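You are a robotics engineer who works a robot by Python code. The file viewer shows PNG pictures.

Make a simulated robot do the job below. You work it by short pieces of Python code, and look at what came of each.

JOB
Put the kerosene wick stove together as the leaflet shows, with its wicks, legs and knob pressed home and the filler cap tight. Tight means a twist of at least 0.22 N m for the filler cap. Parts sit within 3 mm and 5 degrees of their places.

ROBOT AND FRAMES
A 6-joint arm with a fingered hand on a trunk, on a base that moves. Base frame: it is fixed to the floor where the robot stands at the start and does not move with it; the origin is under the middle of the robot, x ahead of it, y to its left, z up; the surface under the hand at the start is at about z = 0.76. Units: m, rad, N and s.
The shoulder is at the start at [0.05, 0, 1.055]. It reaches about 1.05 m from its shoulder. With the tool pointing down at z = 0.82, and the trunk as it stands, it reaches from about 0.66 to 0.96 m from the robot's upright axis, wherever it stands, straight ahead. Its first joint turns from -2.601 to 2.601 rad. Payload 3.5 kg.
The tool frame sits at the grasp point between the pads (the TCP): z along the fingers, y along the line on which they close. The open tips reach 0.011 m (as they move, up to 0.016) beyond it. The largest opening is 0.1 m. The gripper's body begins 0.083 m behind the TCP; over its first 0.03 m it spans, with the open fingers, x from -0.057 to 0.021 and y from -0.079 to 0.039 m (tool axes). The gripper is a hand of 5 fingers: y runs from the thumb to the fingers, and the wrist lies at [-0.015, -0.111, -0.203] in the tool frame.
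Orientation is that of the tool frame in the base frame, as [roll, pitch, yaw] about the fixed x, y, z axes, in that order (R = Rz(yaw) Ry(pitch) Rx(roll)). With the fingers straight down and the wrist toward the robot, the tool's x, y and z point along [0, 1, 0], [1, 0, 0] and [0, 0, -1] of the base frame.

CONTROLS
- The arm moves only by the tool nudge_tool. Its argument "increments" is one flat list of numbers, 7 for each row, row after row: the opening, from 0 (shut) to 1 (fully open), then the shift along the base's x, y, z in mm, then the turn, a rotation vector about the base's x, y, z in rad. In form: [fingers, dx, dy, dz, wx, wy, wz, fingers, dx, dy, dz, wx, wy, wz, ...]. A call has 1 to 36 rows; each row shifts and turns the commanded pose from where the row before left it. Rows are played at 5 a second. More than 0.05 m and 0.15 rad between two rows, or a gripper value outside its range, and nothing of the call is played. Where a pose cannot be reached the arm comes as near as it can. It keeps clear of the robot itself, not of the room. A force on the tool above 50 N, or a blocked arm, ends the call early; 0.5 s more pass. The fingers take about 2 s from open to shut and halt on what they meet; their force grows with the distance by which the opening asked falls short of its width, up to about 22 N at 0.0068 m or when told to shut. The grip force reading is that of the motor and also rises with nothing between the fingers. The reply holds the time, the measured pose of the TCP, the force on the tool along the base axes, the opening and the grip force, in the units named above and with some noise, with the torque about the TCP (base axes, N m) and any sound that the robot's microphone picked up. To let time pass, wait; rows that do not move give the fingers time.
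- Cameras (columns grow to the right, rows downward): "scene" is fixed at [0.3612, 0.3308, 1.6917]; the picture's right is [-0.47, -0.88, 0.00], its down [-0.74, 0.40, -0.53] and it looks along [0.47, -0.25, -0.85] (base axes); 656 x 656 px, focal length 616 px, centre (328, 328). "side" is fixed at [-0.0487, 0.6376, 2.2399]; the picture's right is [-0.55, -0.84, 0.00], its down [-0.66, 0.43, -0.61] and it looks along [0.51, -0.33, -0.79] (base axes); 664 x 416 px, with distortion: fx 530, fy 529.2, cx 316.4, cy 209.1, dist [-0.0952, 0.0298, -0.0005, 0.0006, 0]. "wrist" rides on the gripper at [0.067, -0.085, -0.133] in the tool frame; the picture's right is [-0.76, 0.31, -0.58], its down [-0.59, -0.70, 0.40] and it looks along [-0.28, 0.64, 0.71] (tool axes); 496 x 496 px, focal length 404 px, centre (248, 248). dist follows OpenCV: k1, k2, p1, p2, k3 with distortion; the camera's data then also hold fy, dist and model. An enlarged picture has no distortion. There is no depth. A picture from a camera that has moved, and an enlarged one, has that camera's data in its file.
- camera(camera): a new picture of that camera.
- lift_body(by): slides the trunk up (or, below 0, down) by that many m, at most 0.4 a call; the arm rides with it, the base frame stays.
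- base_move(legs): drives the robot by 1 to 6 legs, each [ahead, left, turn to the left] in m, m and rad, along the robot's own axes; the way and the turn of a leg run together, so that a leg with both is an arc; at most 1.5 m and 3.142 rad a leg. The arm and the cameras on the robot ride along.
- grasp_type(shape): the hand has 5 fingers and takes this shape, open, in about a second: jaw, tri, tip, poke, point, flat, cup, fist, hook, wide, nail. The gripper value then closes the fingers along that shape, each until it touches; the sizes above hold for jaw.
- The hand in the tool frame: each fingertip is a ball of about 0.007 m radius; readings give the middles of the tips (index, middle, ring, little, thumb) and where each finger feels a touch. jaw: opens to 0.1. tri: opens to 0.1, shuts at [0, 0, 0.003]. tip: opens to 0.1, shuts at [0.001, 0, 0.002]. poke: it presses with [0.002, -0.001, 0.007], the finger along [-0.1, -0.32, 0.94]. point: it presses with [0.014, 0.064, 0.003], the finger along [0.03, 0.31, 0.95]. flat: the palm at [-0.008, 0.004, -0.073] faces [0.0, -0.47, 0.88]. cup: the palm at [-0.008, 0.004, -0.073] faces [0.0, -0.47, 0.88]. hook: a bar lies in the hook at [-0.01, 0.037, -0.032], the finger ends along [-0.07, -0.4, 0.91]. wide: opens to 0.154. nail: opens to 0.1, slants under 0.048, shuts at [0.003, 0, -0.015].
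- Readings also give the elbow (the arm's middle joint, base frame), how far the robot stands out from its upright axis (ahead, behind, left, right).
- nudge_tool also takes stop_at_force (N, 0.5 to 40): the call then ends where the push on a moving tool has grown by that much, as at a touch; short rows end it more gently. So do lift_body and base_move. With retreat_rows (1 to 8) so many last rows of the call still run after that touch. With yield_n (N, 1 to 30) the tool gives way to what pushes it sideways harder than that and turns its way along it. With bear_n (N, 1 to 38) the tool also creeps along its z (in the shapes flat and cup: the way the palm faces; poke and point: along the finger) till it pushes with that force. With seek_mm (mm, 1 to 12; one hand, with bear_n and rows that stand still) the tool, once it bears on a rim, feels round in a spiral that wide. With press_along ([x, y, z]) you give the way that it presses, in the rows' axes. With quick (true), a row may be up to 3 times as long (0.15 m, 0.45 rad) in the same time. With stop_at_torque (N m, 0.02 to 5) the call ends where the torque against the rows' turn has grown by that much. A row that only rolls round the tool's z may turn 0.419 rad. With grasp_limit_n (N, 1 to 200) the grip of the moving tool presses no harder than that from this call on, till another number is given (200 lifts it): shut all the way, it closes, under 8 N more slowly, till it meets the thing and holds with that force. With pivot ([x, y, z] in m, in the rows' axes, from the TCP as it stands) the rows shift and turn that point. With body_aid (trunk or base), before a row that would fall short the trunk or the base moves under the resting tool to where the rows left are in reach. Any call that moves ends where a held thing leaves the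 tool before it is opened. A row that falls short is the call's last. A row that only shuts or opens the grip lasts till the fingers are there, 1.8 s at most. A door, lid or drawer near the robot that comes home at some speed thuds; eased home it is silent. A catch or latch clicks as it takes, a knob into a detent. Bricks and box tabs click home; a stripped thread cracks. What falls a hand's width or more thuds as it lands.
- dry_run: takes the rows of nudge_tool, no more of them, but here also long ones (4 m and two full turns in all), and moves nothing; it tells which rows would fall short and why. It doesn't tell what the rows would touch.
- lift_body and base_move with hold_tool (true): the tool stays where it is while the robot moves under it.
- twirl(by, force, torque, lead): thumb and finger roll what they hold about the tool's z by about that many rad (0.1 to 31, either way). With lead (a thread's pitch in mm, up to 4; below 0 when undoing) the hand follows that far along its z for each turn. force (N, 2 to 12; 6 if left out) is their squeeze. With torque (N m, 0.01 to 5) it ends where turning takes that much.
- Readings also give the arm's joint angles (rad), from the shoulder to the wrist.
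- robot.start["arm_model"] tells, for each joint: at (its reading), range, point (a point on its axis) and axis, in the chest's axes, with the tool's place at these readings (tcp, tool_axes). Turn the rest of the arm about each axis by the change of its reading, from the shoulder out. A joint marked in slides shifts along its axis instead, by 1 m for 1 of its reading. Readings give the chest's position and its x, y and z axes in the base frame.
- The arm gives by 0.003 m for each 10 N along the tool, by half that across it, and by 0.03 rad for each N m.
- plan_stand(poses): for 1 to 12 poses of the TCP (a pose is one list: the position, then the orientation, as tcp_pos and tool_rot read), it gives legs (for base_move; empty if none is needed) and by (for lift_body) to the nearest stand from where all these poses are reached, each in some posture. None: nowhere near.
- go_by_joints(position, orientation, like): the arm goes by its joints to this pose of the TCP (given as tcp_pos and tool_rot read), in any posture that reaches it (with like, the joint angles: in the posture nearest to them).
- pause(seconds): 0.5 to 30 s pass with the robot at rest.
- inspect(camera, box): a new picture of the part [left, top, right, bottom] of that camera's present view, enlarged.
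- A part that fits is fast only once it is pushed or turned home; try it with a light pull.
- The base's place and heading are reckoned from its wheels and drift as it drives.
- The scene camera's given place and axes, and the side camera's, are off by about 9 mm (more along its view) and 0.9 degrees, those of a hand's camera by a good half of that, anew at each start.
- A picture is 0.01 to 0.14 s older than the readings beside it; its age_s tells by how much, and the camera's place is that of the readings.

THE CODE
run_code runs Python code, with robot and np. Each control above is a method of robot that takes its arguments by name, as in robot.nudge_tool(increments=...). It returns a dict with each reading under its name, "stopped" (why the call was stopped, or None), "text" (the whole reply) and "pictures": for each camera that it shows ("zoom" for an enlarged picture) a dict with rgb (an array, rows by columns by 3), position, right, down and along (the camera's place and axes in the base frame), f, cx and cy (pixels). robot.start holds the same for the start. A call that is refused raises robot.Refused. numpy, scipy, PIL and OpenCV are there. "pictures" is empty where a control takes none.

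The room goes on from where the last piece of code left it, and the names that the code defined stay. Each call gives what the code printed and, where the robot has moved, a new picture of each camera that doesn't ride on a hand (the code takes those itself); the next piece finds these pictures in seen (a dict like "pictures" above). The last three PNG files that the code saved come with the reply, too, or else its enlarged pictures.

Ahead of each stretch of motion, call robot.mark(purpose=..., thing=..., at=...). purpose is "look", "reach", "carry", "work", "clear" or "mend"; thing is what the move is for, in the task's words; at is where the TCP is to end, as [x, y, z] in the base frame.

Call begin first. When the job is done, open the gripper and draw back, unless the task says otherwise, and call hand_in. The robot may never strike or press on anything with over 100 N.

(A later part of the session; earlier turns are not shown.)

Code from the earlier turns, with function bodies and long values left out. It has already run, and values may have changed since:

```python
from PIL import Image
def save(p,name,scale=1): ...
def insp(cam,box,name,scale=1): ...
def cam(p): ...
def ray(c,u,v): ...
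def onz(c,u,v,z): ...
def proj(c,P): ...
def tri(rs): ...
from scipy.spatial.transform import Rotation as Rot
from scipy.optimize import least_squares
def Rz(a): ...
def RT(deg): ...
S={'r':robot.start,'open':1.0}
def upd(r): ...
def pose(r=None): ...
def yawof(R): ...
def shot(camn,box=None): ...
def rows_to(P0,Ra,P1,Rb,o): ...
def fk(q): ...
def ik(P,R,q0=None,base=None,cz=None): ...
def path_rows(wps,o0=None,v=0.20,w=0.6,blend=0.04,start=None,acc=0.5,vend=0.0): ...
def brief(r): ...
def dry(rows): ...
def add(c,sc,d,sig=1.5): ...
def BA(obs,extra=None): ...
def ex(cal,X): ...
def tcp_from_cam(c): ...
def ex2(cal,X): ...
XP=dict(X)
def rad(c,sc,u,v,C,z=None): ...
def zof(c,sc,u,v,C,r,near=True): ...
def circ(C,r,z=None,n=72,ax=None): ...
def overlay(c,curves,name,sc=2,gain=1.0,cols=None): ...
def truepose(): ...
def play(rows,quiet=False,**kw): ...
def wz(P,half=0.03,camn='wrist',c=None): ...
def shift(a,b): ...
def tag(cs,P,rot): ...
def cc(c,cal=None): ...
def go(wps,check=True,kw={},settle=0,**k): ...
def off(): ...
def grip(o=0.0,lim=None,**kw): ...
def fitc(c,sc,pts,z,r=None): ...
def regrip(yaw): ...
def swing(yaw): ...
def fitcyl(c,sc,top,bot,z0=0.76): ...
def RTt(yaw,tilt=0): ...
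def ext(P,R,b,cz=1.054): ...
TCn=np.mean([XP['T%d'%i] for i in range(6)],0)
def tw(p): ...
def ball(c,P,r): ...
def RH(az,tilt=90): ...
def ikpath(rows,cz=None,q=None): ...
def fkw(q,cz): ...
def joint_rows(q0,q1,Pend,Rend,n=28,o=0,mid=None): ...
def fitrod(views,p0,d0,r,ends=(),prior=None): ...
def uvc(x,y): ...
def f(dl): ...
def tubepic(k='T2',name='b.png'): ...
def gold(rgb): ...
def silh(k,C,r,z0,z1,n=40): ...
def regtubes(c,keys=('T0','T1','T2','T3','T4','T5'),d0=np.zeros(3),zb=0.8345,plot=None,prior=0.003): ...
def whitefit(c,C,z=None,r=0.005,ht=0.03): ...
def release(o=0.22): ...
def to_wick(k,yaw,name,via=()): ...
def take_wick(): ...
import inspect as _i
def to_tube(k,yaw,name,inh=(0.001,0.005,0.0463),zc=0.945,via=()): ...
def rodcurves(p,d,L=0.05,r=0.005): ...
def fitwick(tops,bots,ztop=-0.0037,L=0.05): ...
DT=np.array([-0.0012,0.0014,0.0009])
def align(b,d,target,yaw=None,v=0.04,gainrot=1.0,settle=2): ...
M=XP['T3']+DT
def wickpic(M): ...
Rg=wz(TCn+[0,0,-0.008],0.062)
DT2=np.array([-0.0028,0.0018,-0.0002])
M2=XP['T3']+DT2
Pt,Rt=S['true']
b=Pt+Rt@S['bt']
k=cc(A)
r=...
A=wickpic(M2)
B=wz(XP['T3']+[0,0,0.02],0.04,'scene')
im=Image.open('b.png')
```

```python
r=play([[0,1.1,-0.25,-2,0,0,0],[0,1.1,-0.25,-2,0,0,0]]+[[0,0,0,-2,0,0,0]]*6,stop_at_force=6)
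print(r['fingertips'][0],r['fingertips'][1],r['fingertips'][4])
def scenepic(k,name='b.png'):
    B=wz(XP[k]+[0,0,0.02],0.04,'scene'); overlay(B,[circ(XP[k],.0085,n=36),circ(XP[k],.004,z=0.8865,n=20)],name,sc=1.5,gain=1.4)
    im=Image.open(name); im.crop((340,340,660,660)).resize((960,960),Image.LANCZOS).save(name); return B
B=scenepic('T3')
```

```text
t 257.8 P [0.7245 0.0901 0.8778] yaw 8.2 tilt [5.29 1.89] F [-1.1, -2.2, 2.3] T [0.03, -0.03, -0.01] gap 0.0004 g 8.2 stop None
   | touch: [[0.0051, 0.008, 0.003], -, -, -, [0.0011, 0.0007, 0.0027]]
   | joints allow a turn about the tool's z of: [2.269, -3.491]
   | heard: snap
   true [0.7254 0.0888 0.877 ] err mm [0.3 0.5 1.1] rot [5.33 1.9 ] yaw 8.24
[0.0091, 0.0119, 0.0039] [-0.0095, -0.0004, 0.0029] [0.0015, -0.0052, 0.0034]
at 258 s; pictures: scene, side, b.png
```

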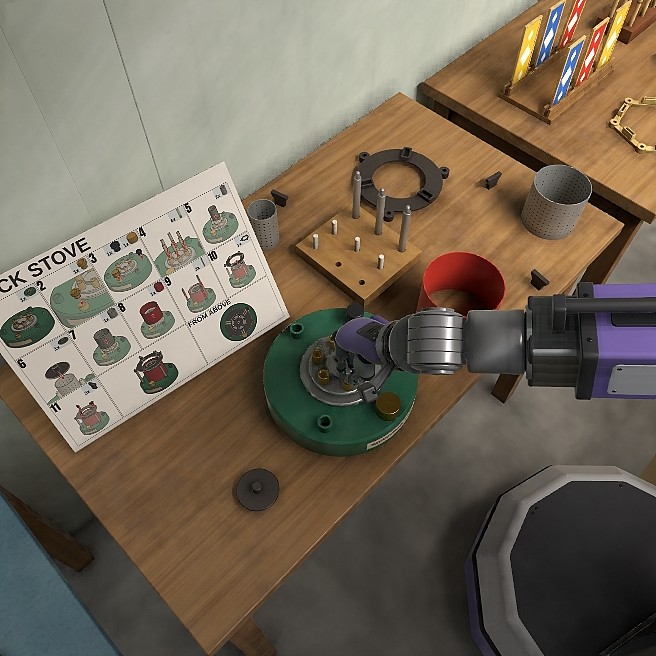

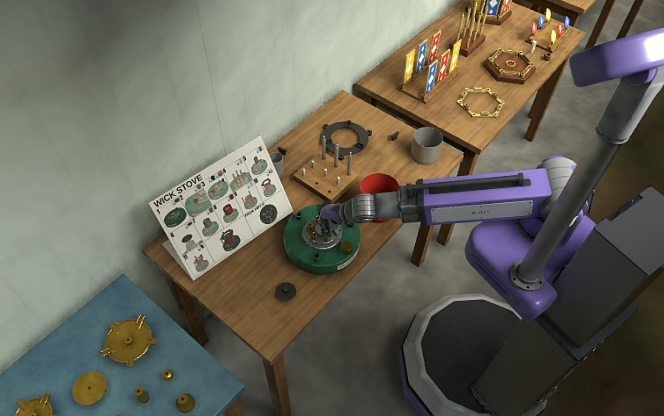

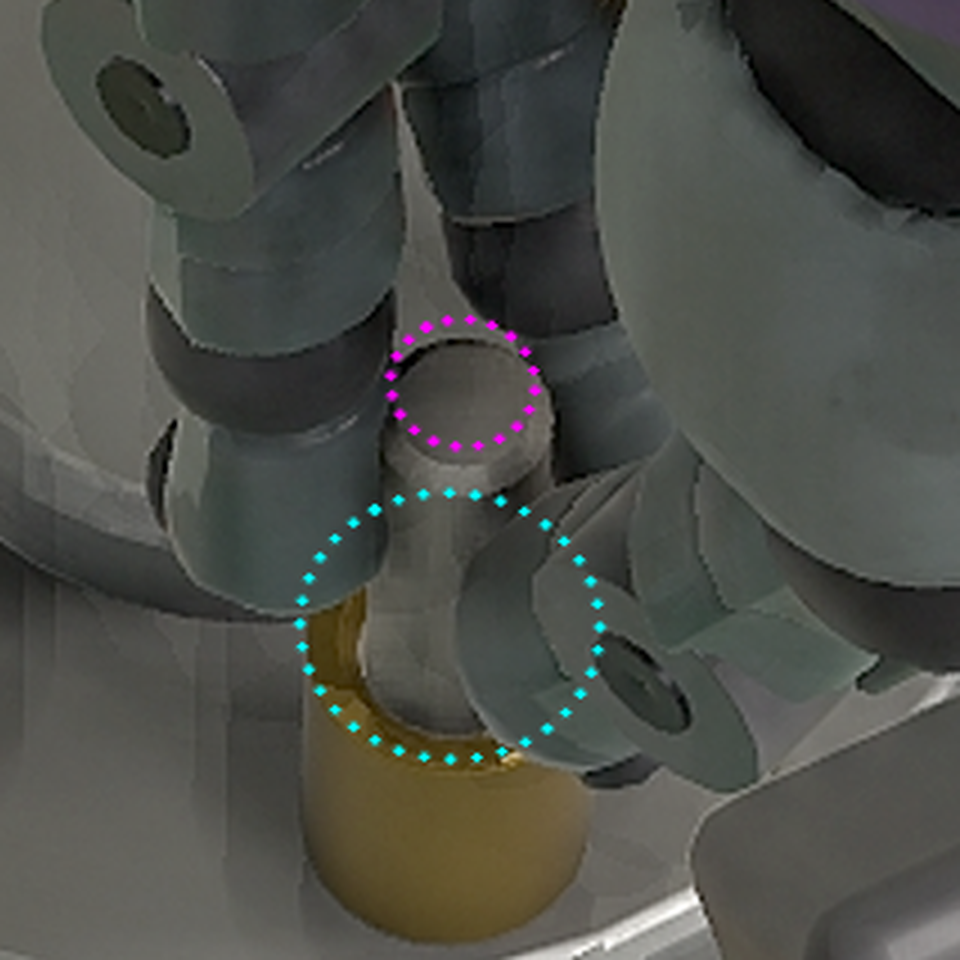

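```python
CAGE=np.array([0.0004,0.005,0.003])
robot.mark(purpose='clear',thing='second wick',at=[0.725,0.089,0.925])
release(0.22)
to_wick('w20',12,'third wick')
Pt,Rt=S['true'];print('wick in tool',Rt.T@(S['wn']-Pt))
```

```text
t 262.9 P [ 1.0333 -0.0228  0.8349] yaw 11.8 tilt [0.16 0.07] F [-0.5, 0.1, 0.5] T [-0.02, 0.01, 0.01] gap 0.0239 g 0.0 stop None
   | mean force: [-0.05, 0.39, -0.11]
   | joints allow a turn about the tool's z of: [1.396, -1.571]
   true [ 1.0325 -0.022   0.8353] err mm [-1.  -0.4 -1.2] rot [0.11 0.1 ] yaw 11.82
wick [ 1.0386 -0.0192  0.8171] [0.3814 1.0085 0.    ] 36 0.6222758578873188
wick in tool [0.0015 0.0066 0.0183]
at 263 s; pictures: scene, side, a.png
```

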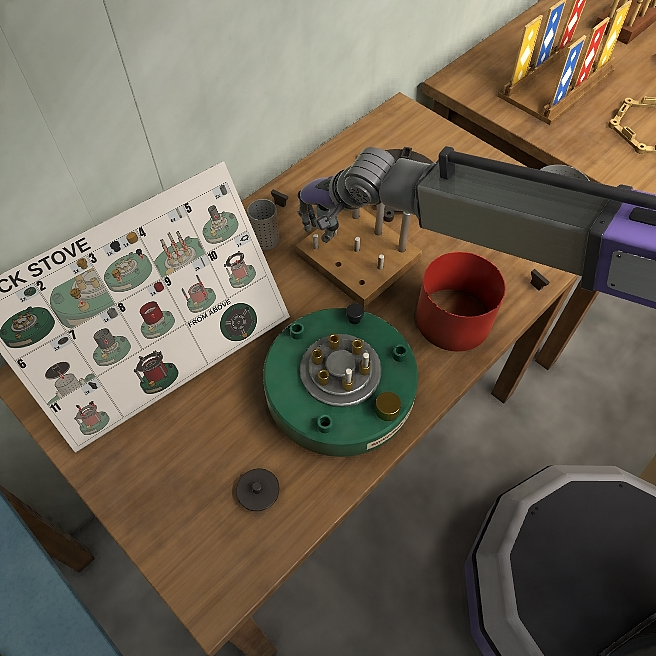

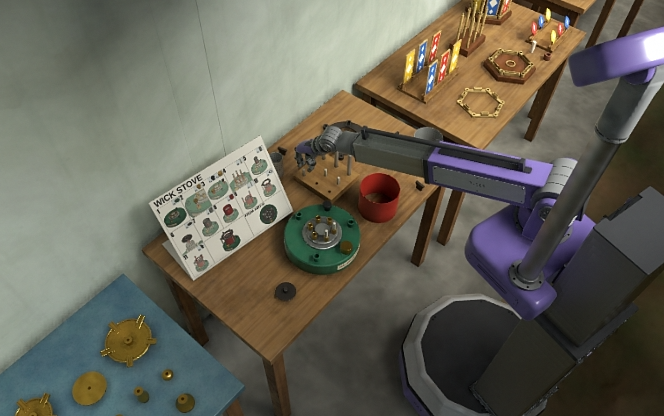

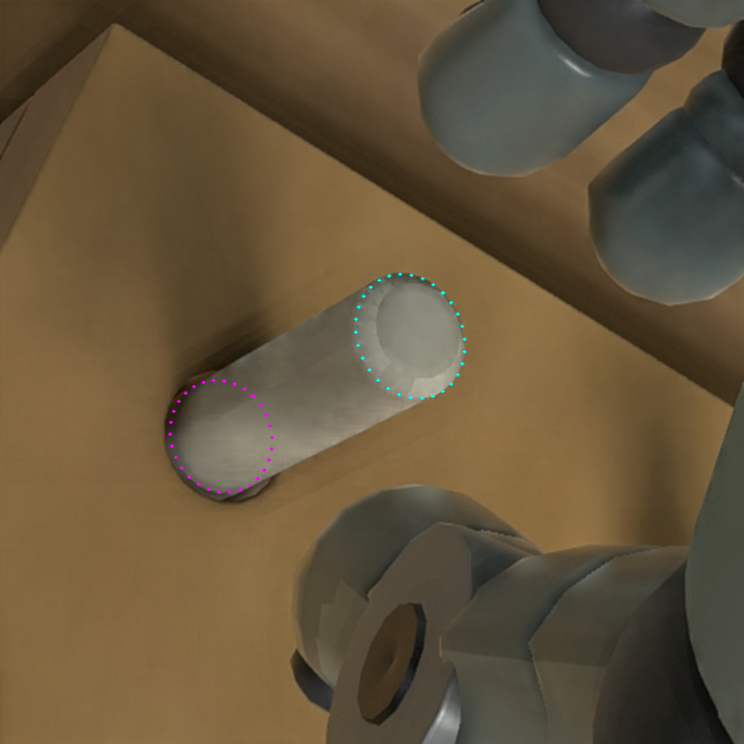

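```python
def take_wick(g=0.6):
    wn,R=S['wn'],S['R']; T=wn+[0,0,-0.0075]-R@CAGE; dl=T-S['true'][0]; dl[:2]*=g; dl[2]=0.5*dl[2]+0.5*(T[2]-S['cmd'][0][2])
    go([(S['cmd'][0]+dl,R,0.24)],v=0.06)
    r=play([[0,0,0,0,0,0,0]]*3,grasp_limit_n=8); print(r['fingertips'][0],r['fingertips'][1],r['fingertips'][4])
    Pt,Rt=S['true']; print('wick in tool',Rt.T@(wn-Pt))
    A=wz(wn+[0,0,-0.014],0.03); overlay(A,[circ(wn,.004,n=30),circ(wn,.005,z=.7825,n=30)],'a.png',sc=1.5,gain=1.4)
take_wick()
```

```text
t 264.2 P [ 1.0347 -0.0194  0.8117] yaw 11.9 tilt [0.11 0.06] F [-0.3, -0.7, -0.3] T [0.01, 0.03, -0.01] gap 0.0234 g 0.1 stop None
   | joints allow a turn about the tool's z of: [1.396, -1.571]
   true [ 1.0342 -0.0209  0.8114] err mm [-0.1 -0.1 -1.7] rot [0.07 0.07] yaw 11.87
t 266.1 P [ 1.0347 -0.0195  0.8117] yaw 11.8 tilt [0.11 0.06] F [0.1, 0.0, 0.0] T [0.01, -0.02, -0.03] gap 0.0033 g 5.3 stop None
   | mean force: [0.18, -0.2, -0.06]
   | touch: [[0.0054, 0.0086, 0.003], [-0.0032, 0.0038, 0.0016], -, -, [0.0005, -0.0008, 0.0029]]
   | joints allow a turn about the tool's z of: [1.396, -1.571]
   true [ 1.0342 -0.0209  0.8115] err mm [-0.1 -0.1 -1.7] rot [0.08 0.08] yaw 11.86
[0.0092, 0.0107, 0.0035] [-0.0087, 0.004, 0.0028] [0.001, -0.0062, 0.0036]
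wick in tool [ 0.0008  0.0047 -0.0056]
at 266 s; pictures: scene, side, a.png
```

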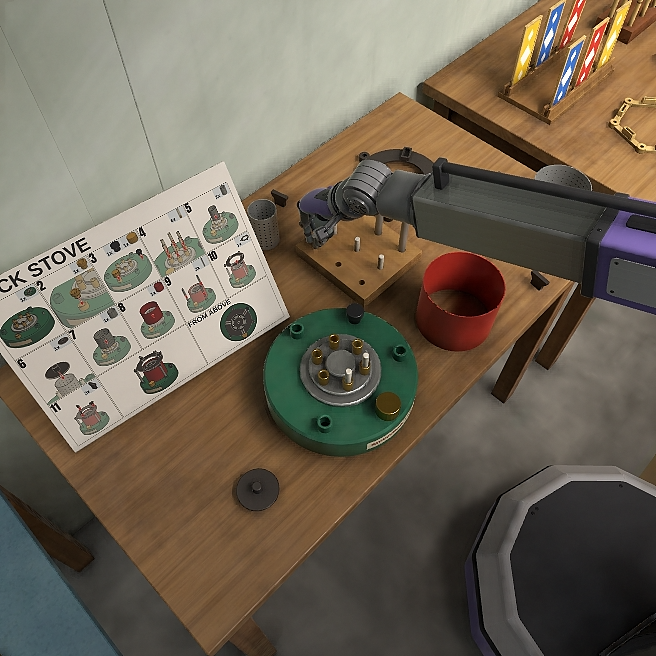

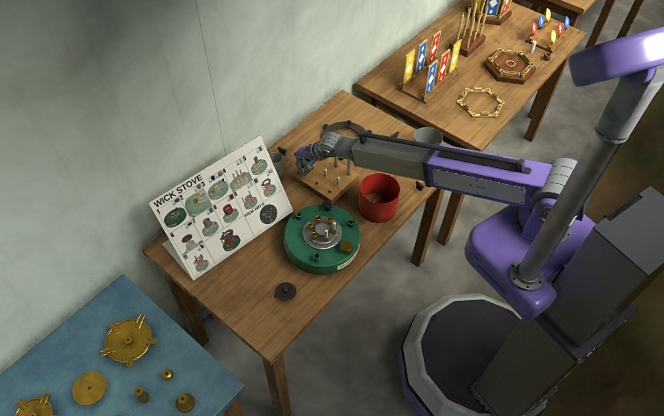

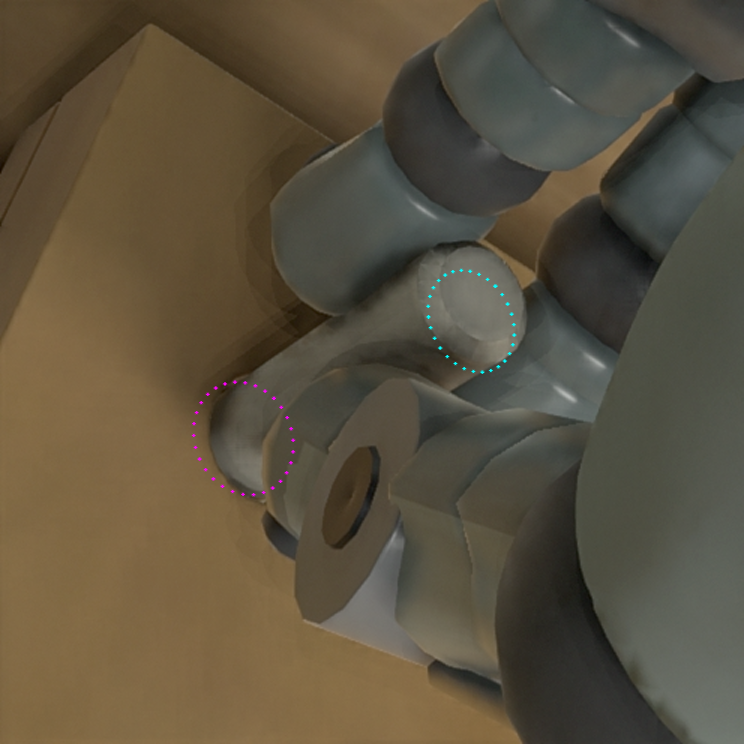

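```python
DT=np.array([-0.0018,0.0015,0.0005])
def to_tube(k,yaw,name,inh=(0.0,0.006,0.0455),zc=0.945,via=(),h=0.007):
    R=RT(yaw); B=XP[k]+DT+[0,0,h]; T=B-R@np.array(inh)
    robot.mark(purpose='carry',thing=name,at=[float(x) for x in T])
    P0=S['cmd'][0]
    r=go([(np.r_[P0[:2],zc],None,0),*via,(np.r_[T[:2],zc],R,0),(T,R,0)],v=0.16,settle=2,blend=0.025)
    print(r['fingertips'][0],r['fingertips'][1],r['fingertips'][4])
    S['R']=R; return look_tube(k)
def look_tube(k):
    Rg=wz(TCn+[0,0,-0.008],0.062); d,sd,n,e=regtubes(Rg,zb=0.837,d0=DT); print('reg',d,sd,n,e); S['d']=d; M=XP[k]+d; S['M']=M
    A=wz(M+[0,0,0.018],0.028); overlay(A,[circ(M,.0085,n=36)],'a.png',sc=2,gain=1.4)
    B=scenepic(k); return A,B
A,B=to_tube('T4',8,'third wick')
```

```text
t 270.2 P [0.7493 0.1196 0.9104] yaw 7.7 tilt [-0.1  -0.11] F [0.1, 0.2, 0.6] T [0.02, -0.01, 0.02] gap 0.0001 g 5.6 stop None
   | mean force: [-0.09, 0.22, -0.21]
   | touch: [[0.0065, 0.0072, 0.0031], [-0.003, 0.0044, 0.0034], -, -, [0.0008, -0.001, 0.0028]]
   | joints allow a turn about the tool's z of: [1.745, -3.142]
   true [0.7495 0.118  0.9097] err mm [-0.7 -0.2 -1.2] rot [-0.15 -0.08] yaw 7.79
[0.0089, 0.0098, 0.0028] [-0.0094, 0.0034, 0.0041] [0.001, -0.0062, 0.0036]
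reg [-0.0012  0.0007 -0.0007] [0.0001 0.0001 0.0003] 132 0.6271560589279821
at 270 s; pictures: scene, side, a.png, b.png
```

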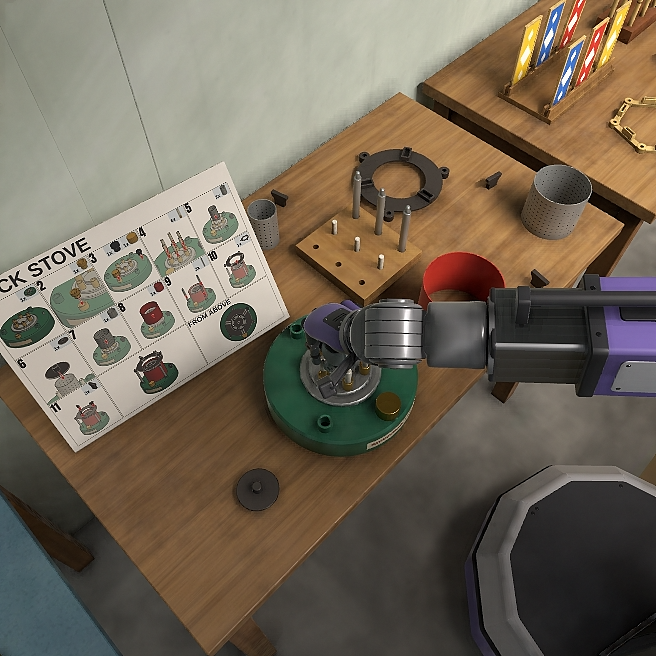

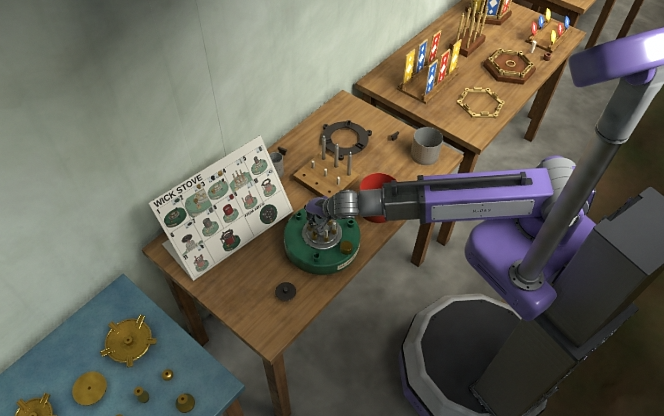

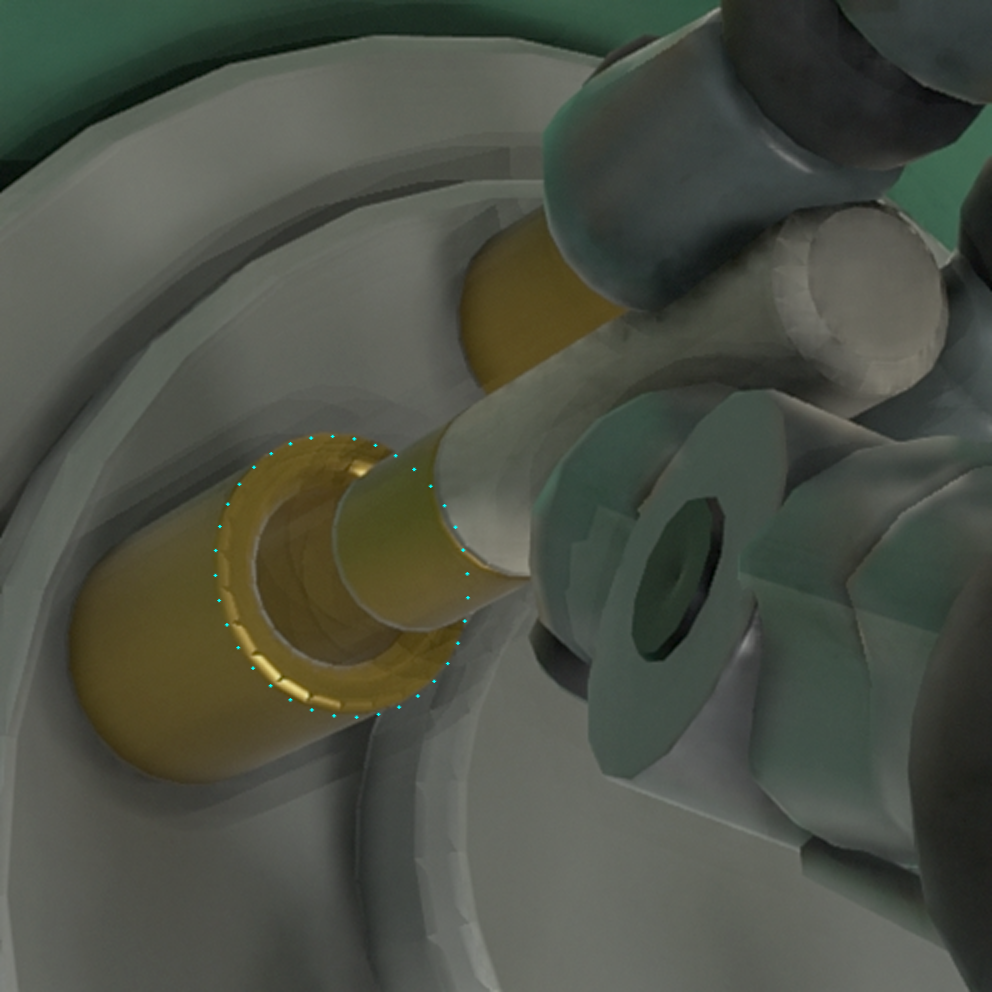

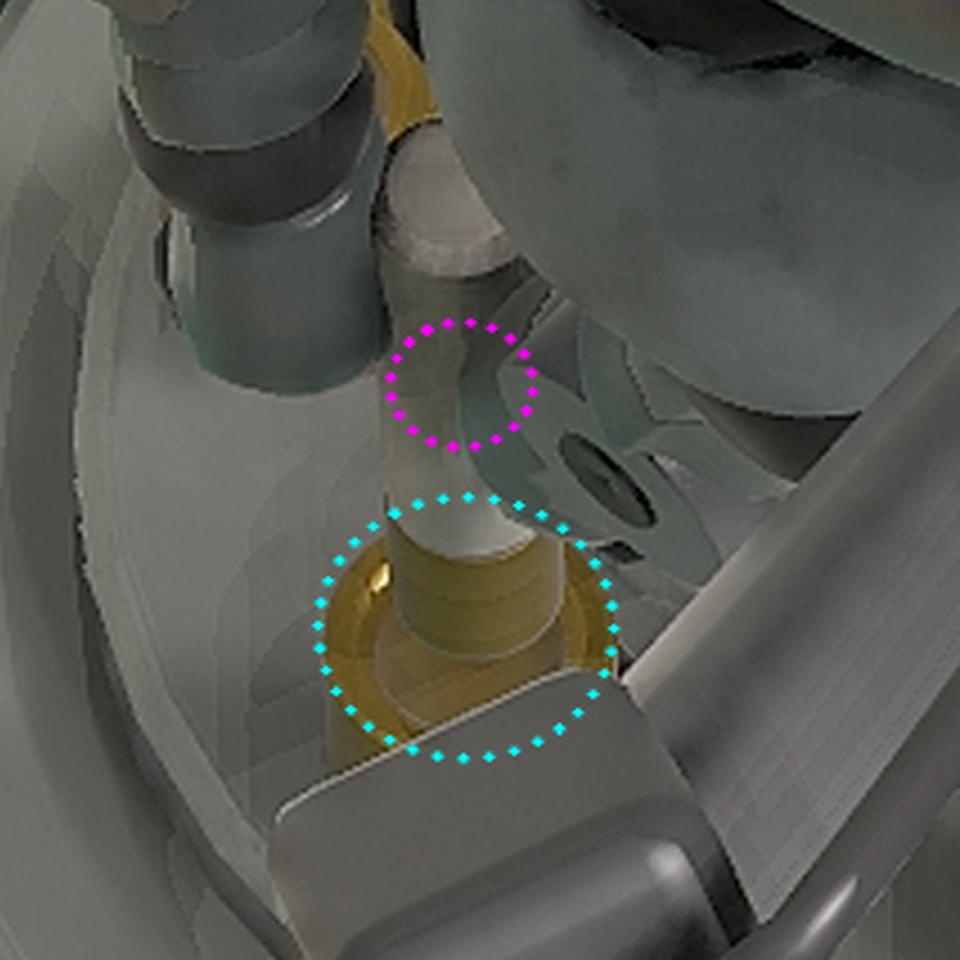

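```python
def fitwick(A,B,wt,wb,st=None,sb=None,sm=None,ztop=-0.0055,L=0.05):
    Pt,Rt=S['true']; M=S['M']; cr=lambda u:((340+u[0]/3)/1.5,(340+u[1]/3)/1.5)
    def f(x):
        p,b,o3=x[:3],x[3:6],x[6:9];res=[]
        for u,X in((wt,p),(wb,b)):
            o,w_=ray(cc(A),u[0]/2,u[1]/2);res+=list(np.cross(X-o,w_)/0.0002)
        for u,X in((st,p),(sb,b),(sm,M)):
            if u is not None: o,w_=ray(cc(B),*cr(u));res+=list(np.cross(X-o-o3,w_)/0.0003)
        res+=list((o3-S['d'])/0.001)+[(np.linalg.norm(p-b)-L)/0.0005,((Rt.T@(p-Pt))[2]-ztop)/0.0012]
        return np.array(res)
    p0=Pt+Rt@np.array([0.001,0.005,ztop]);s=least_squares(f,np.r_[p0,p0-[0,0,L],S['d']],x_scale=1e-3)
    p,b=s.x[:3],s.x[3:6];d=(b-p)/np.linalg.norm(b-p)
    print('top in tool',Rt.T@(p-Pt),'bot in tool',Rt.T@(b-Pt),'L',np.linalg.norm(b-p),'lean',np.degrees(d[:2]).round(1),'res',np.sqrt(np.mean(s.fun**2)))
    print('end-mouth mm',(b-M)*1000,'top-mouth',(p-M)*1000)
    overlay(A,rodcurves(p,d)+[circ(M,.0085,n=36)],'a.png',sc=2,gain=1.4)
    S['eb'],S['et']=(b-M)*1000,(p-M)*1000
fitwick(A,B,(874,283),(411,548),(455,183),(478,583),(471,638))
```

```text
top in tool [ 0.0017  0.0051 -0.0066] bot in tool [-0.0004  0.0062  0.0433] L 0.049967884694391826 lean [ 1.7 -2.3] res 0.49244998580334876
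end-mouth mm [-0.956   0.0748  9.2213] top-mouth [-2.4085  2.1098 59.1266]
at 270 s; pictures: a.png
```

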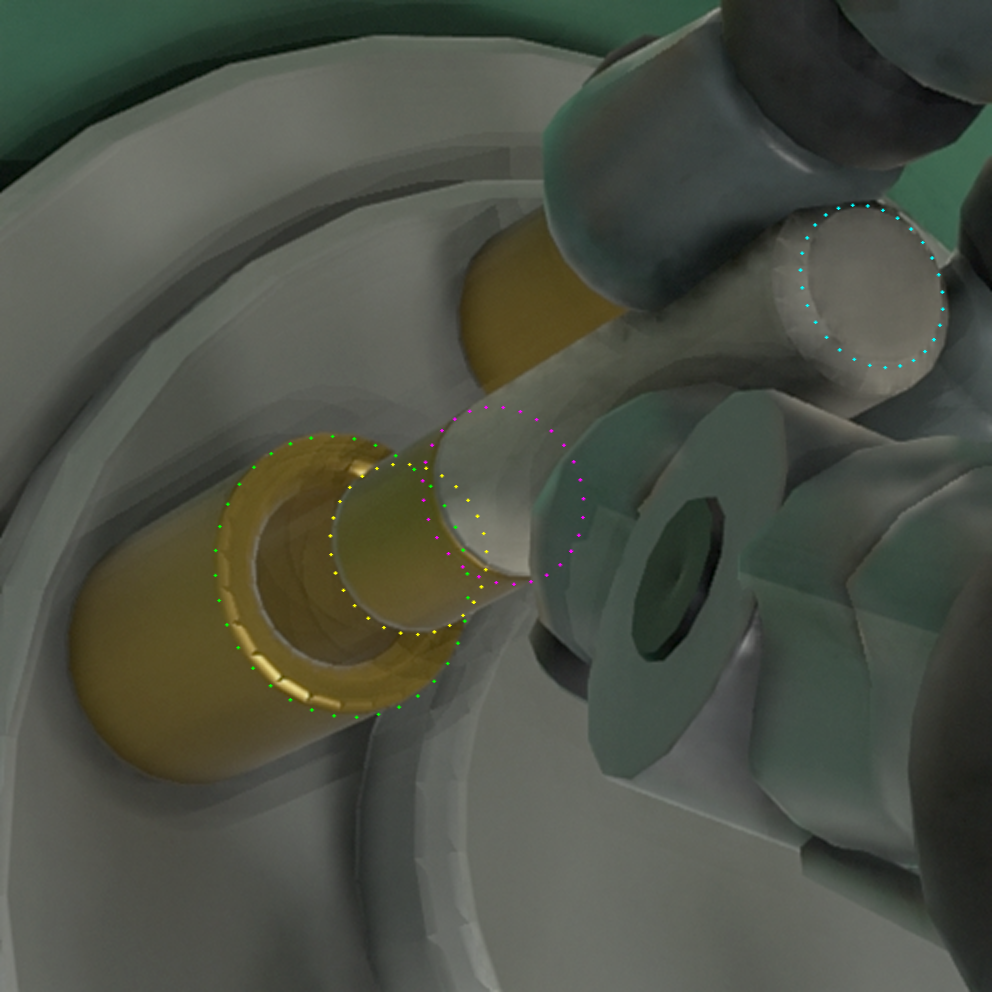

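```python
def insert(k,name,F=4.5,extra=2.5):
    eb,et=S['eb'],S['et']; h=eb[2]; l=(eb-et)[:2]*0.85
    robot.mark(purpose='work',thing=name+', press it home',at=[float(x) for x in S['cmd'][0]+np.r_[-eb[:2]+l,-h-21-extra]/1000])
    rows=[[0,-eb[0],-eb[1],-(h-2)/2,0,0,0],[0,0,0,-(h-2)/2,0,0,0],[0,0,0,-3,0,0,0],[0,0,0,-3,0,0,0]]
    rows+=[[0,l[0]/3,l[1]/3,-3.5,0,0,0]]*3+[[0,0,0,-(21+extra-14.5)/4,0,0,0]]*4
    r=play(rows,stop_at_force=F); print(r['fingertips'][0],r['fingertips'][1],r['fingertips'][4])
    scenepic(k); A=wz(S['M']+[0,0,0.012],0.028); overlay(A,[circ(S['M'],.0085,n=36)],'a.png',sc=1.5,gain=1.4); return r
r=insert('T4','third wick')
```

```text
t 272.8 P [0.7527 0.1187 0.8782] yaw 7.7 tilt [-0.1  -0.11] F [-0.5, -0.1, -0.3] T [0.0, -0.02, 0.02] gap 0.0001 g 6.0 stop None
   | touch: [[0.0055, 0.0067, 0.0027], [-0.0028, 0.0043, 0.0029], -, -, [0.0023, -0.0006, 0.0028]]
   | joints allow a turn about the tool's z of: [2.094, -3.316]
   true [0.7515 0.1178 0.8776] err mm [-0.9  1.4 -0.6] rot [-0.04 -0.13] yaw 7.84
[0.0089, 0.0098, 0.0028] [-0.0094, 0.0034, 0.0041] [0.0011, -0.0067, 0.0032]
at 273 s; pictures: scene, side, b.png, a.png
```

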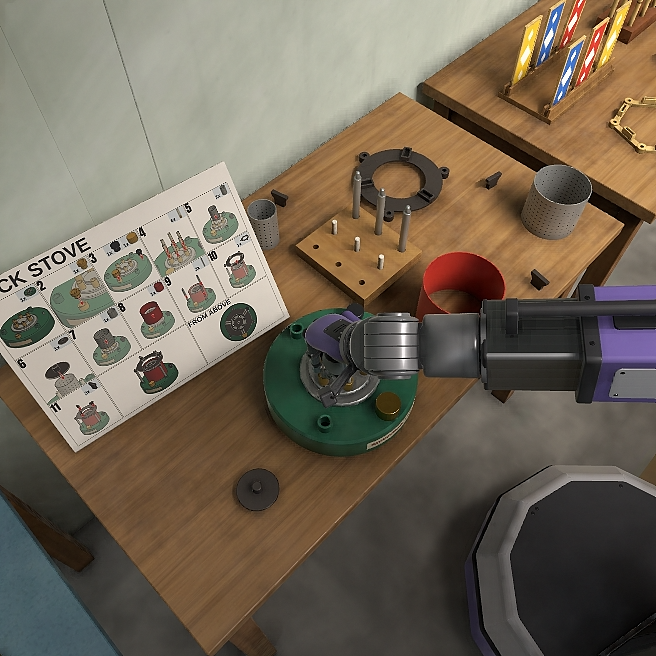

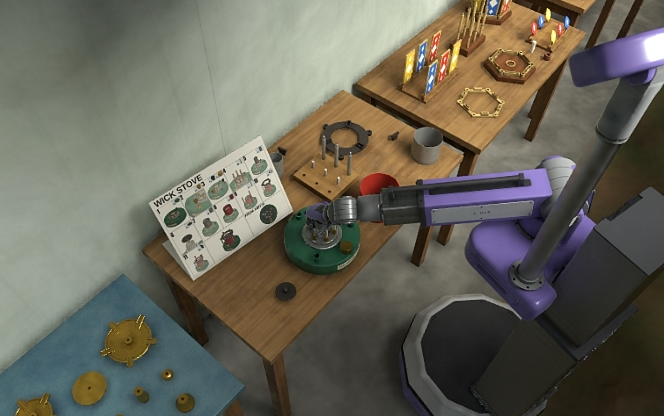

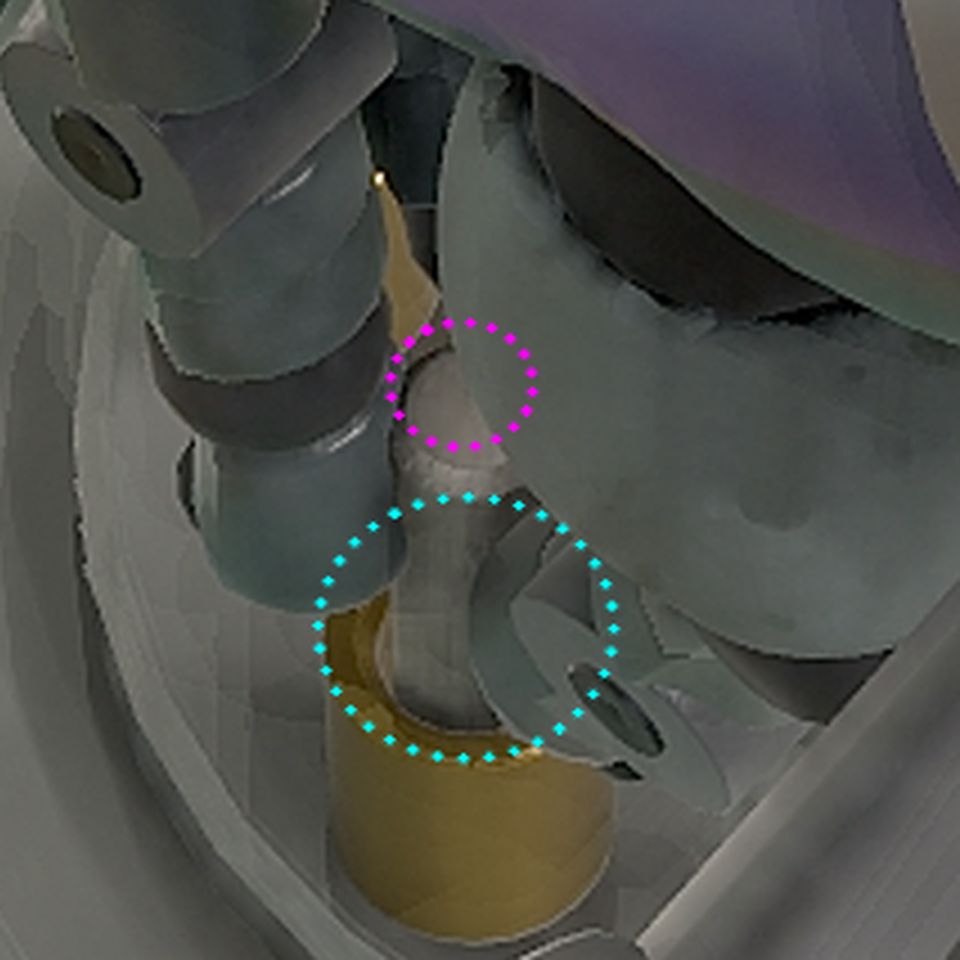

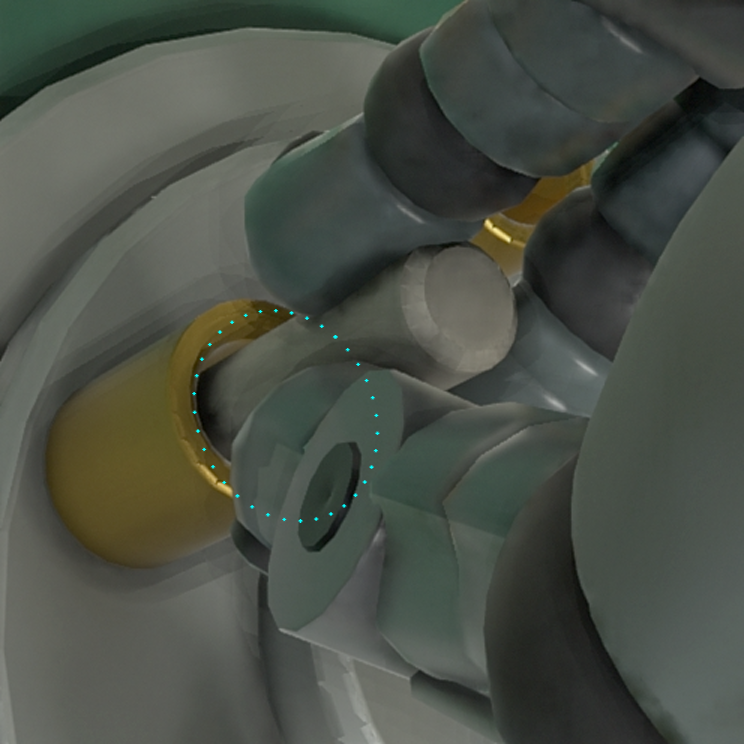

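```python
r=play([[0,0,0,-1.5,0,0,0]]*3,stop_at_force=5); print(r['fingertips'][0],r['fingertips'][1],r['fingertips'][4]); B=scenepic('T4')
```

```text
t 274.1 P [0.7516 0.1182 0.8785] yaw 7.7 tilt [ 0.01 -0.09] F [0.7, 1.0, 0.1] T [0.02, -0.04, 0.03] gap 0.0004 g 7.9 stop stopped in row 3: the force on the tool changed by as much as was asked; the commanded pose now lies on the row's line, as far along as the tool got
   | touch: [[0.0055, 0.008, 0.0033], [-0.0041, 0.0037, -0.0007], -, -, [0.001, 0.0002, 0.0022]]
   | joints allow a turn about the tool's z of: [2.094, -3.491]
   | heard: snap
   | stopped in row 3: the force on the tool changed by as much as was asked; the commanded pose now lies on the row's line, as far along as the tool got
   true [0.7516 0.118  0.8768] err mm [0. 0. 0.] rot [ 0.01 -0.14] yaw 7.91
[0.0088, 0.0106, 0.0028] [-0.0094, 0.0032, 0.0025] [0.0, -0.0046, 0.0029]
at 274 s; pictures: scene, side, b.png
```

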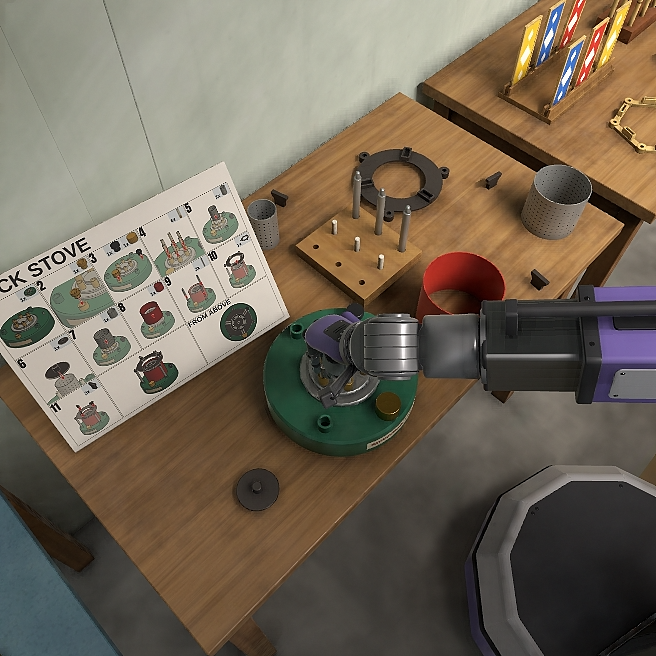

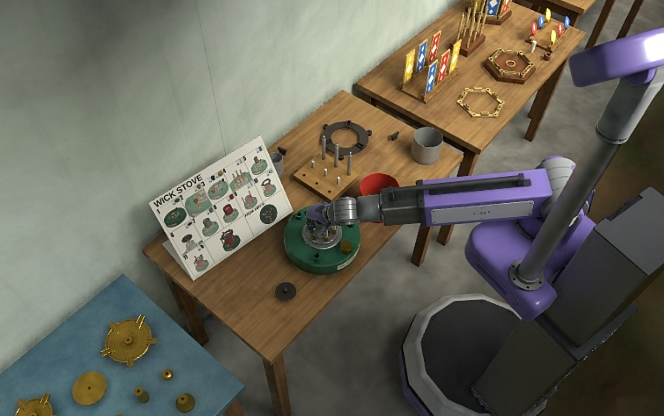

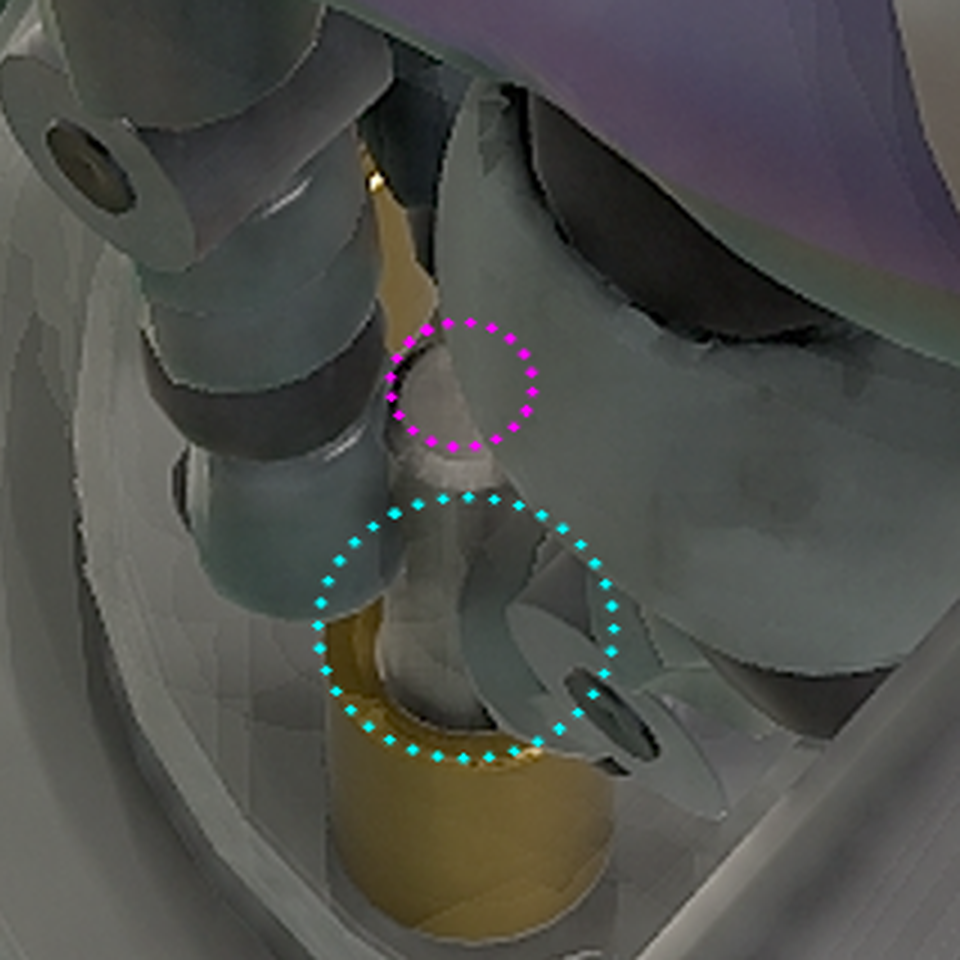

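```python
robot.mark(purpose='clear',thing='third wick',at=[0.752,0.118,0.925])
release(0.2)
to_wick('w01',-49,'fourth wick')
Pt,Rt=S['true'];print('wick in tool',Rt.T@(S['wn']-Pt))
B=wz(XP['w01']+[0.01,-0.03,0.04],0.08,'scene'); save(B,'b.png') if False else overlay(B,[],'b.png',sc=1.3,gain=1.3)
```

```text
t 279.2 P [ 0.9358 -0.1006  0.8367] yaw -49.2 tilt [0.21 0.33] F [-0.7, 0.0, 0.4] T [-0.01, 0.0, 0.01] gap 0.0261 g 0.1 stop None
   | mean force: [-0.32, 0.74, -0.66]
   | joints allow a turn about the tool's z of: [1.745, -4.189]
   true [ 0.935  -0.1009  0.8368] err mm [ 1.6 -3.   0.2] rot [0.17 0.31] yaw -49.25
wick [ 0.9356 -0.1037  0.817 ] [-1.4128 -2.2242  0.    ] 31 0.3051752361975508
wick in tool [-0.0013  0.0026  0.0197]
at 279 s; pictures: scene, side, a.png, b.png
```

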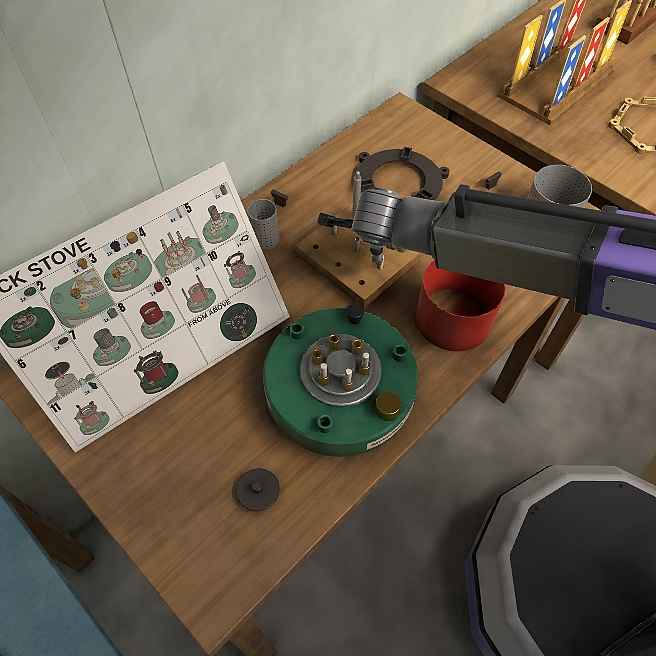

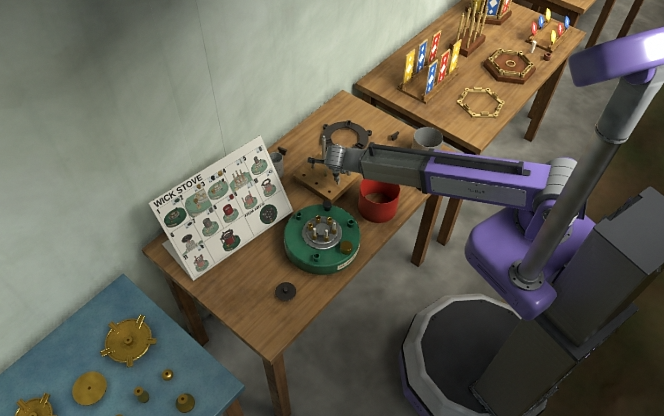

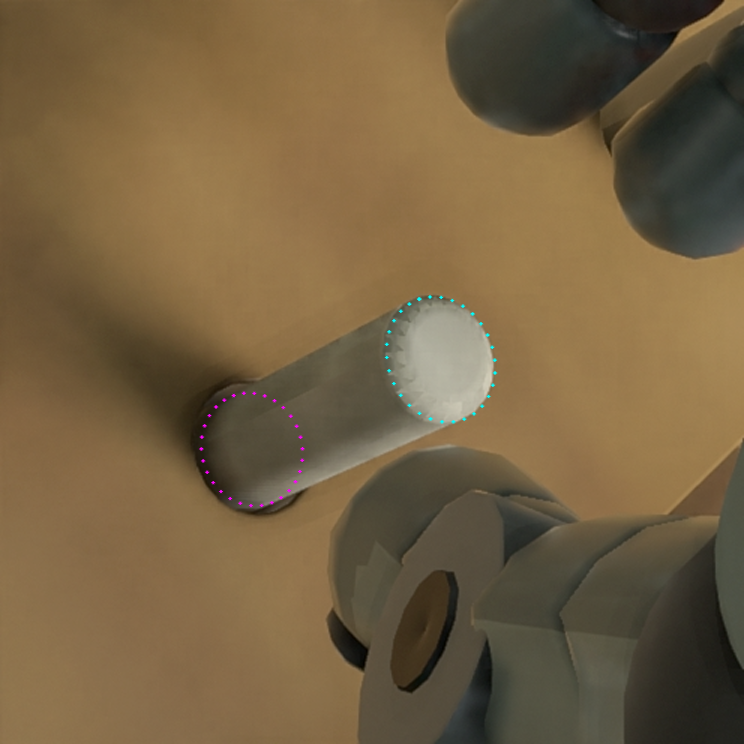

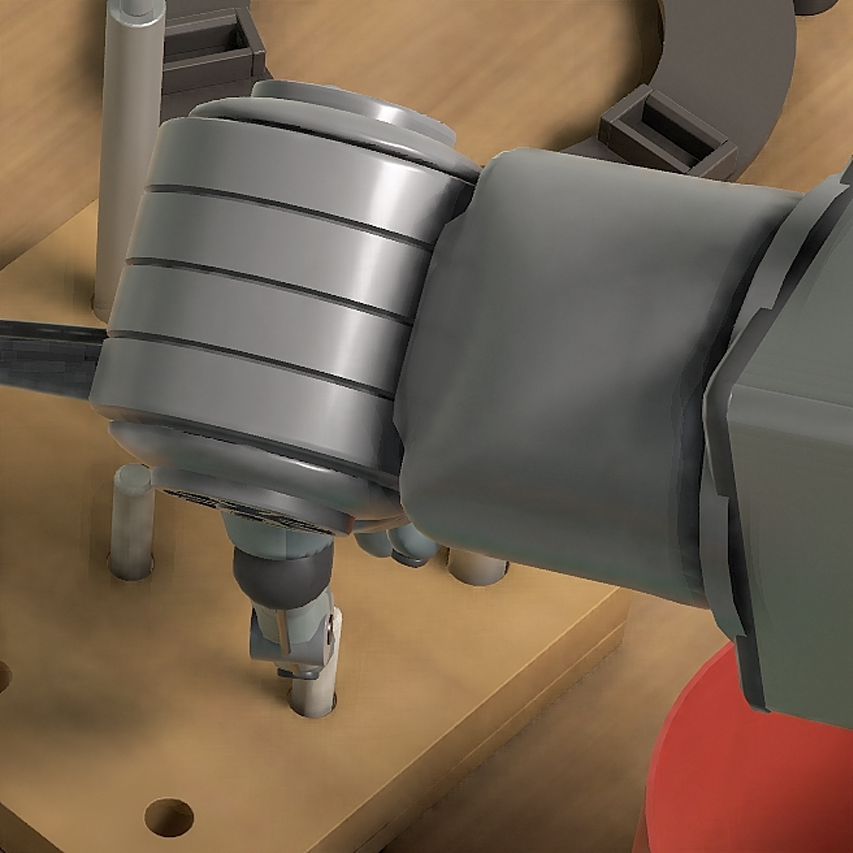

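```python
take_wick(0.8)
```

```text
t 280.3 P [ 0.9322 -0.0968  0.8105] yaw -49.2 tilt [0.21 0.33] F [0.3, -0.6, -0.7] T [-0.02, -0.02, -0.01] gap 0.0252 g 0.0 stop None
   | joints allow a turn about the tool's z of: [1.745, -4.189]
   true [ 0.9316 -0.098   0.8111] err mm [ 0.6 -0.7 -1.3] rot [0.23 0.3 ] yaw -49.16
t 282.5 P [ 0.9326 -0.097   0.8107] yaw -49.2 tilt [0.21 0.33] F [0.6, -0.4, -0.3] T [0.0, 0.01, 0.0] gap 0.0041 g 3.4 stop None
   | mean force: [0.24, -0.07, 0.24]
   | touch: [[0.0058, 0.0089, 0.0039], -, -, -, [-0.0003, 0.0001, 0.0028]]
   | joints allow a turn about the tool's z of: [1.745, -4.189]
   true [ 0.932  -0.0982  0.8113] err mm [ 1.  -0.9 -1.1] rot [0.25 0.29] yaw -49.16
[0.0093, 0.0138, 0.0041] [-0.0085, 0.0028, 0.0032] [-0.0008, -0.0064, 0.0018]
wick in tool [-0.0009  0.0064 -0.0058]
at 282 s; pictures: scene, side, a.png
```

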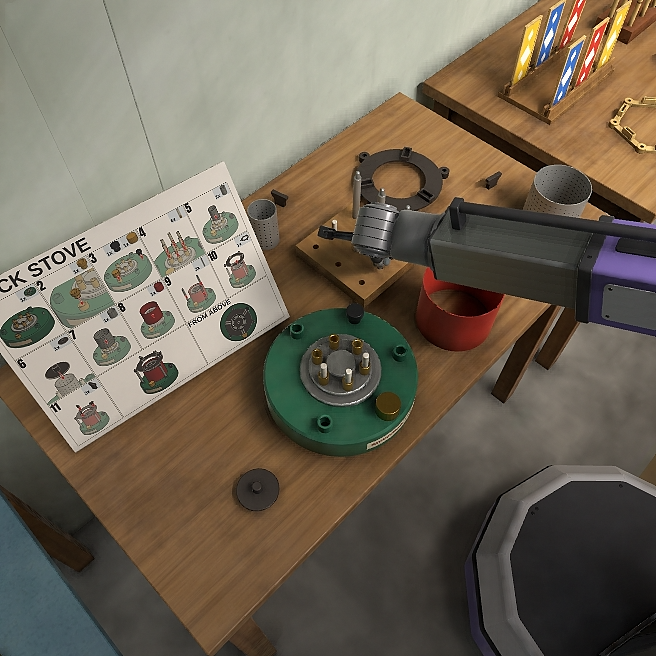

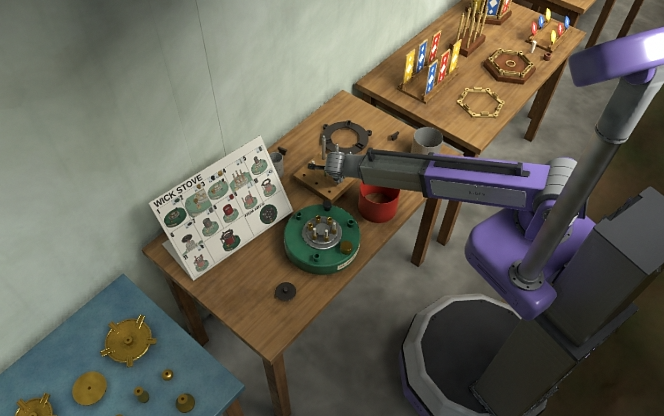

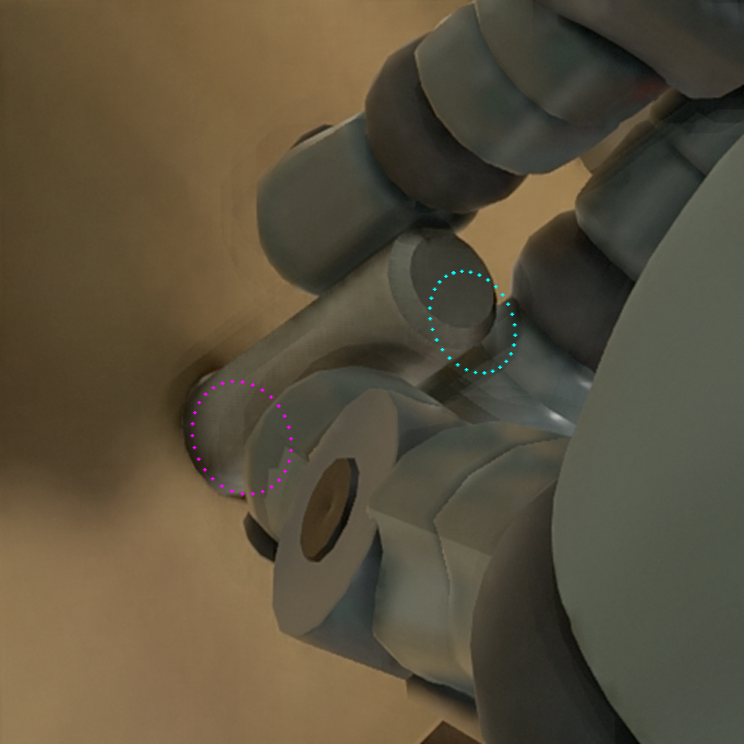

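```python
r=play([[0,0,0,0,0,0,0]]*2+[[0,0,0,3,0,0,0],[0,0,0,5,0,0,0]]); print(r['fingertips'][0],r['fingertips'][1],r['fingertips'][4])
A=wz(S['wn']+[0,0,-0.006],0.03); overlay(A,[circ(S['wn'],.005,z=.7825,n=30)],'a.png',sc=1.5,gain=1.6)
```

```text
t 283.8 P [ 0.9321 -0.0975  0.8193] yaw -49.2 tilt [0.21 0.33] F [-0.6, -0.1, 0.3] T [0.01, 0.0, -0.03] gap 0.0022 g 5.7 stop None
   | touch: [[0.0043, 0.0087, 0.003], -, -, -, [-0.0003, -0.0012, 0.0027]]
   | joints allow a turn about the tool's z of: [1.745, -4.189]
   true [ 0.9322 -0.0974  0.8194] err mm [ 1.2 -0.1 -1. ] rot [0.2 0.3] yaw -49.27
[0.0079, 0.0128, 0.0048] [-0.0086, 0.0029, 0.0028] [-0.0001, -0.007, 0.0017]
at 284 s; pictures: scene, side, a.png
```

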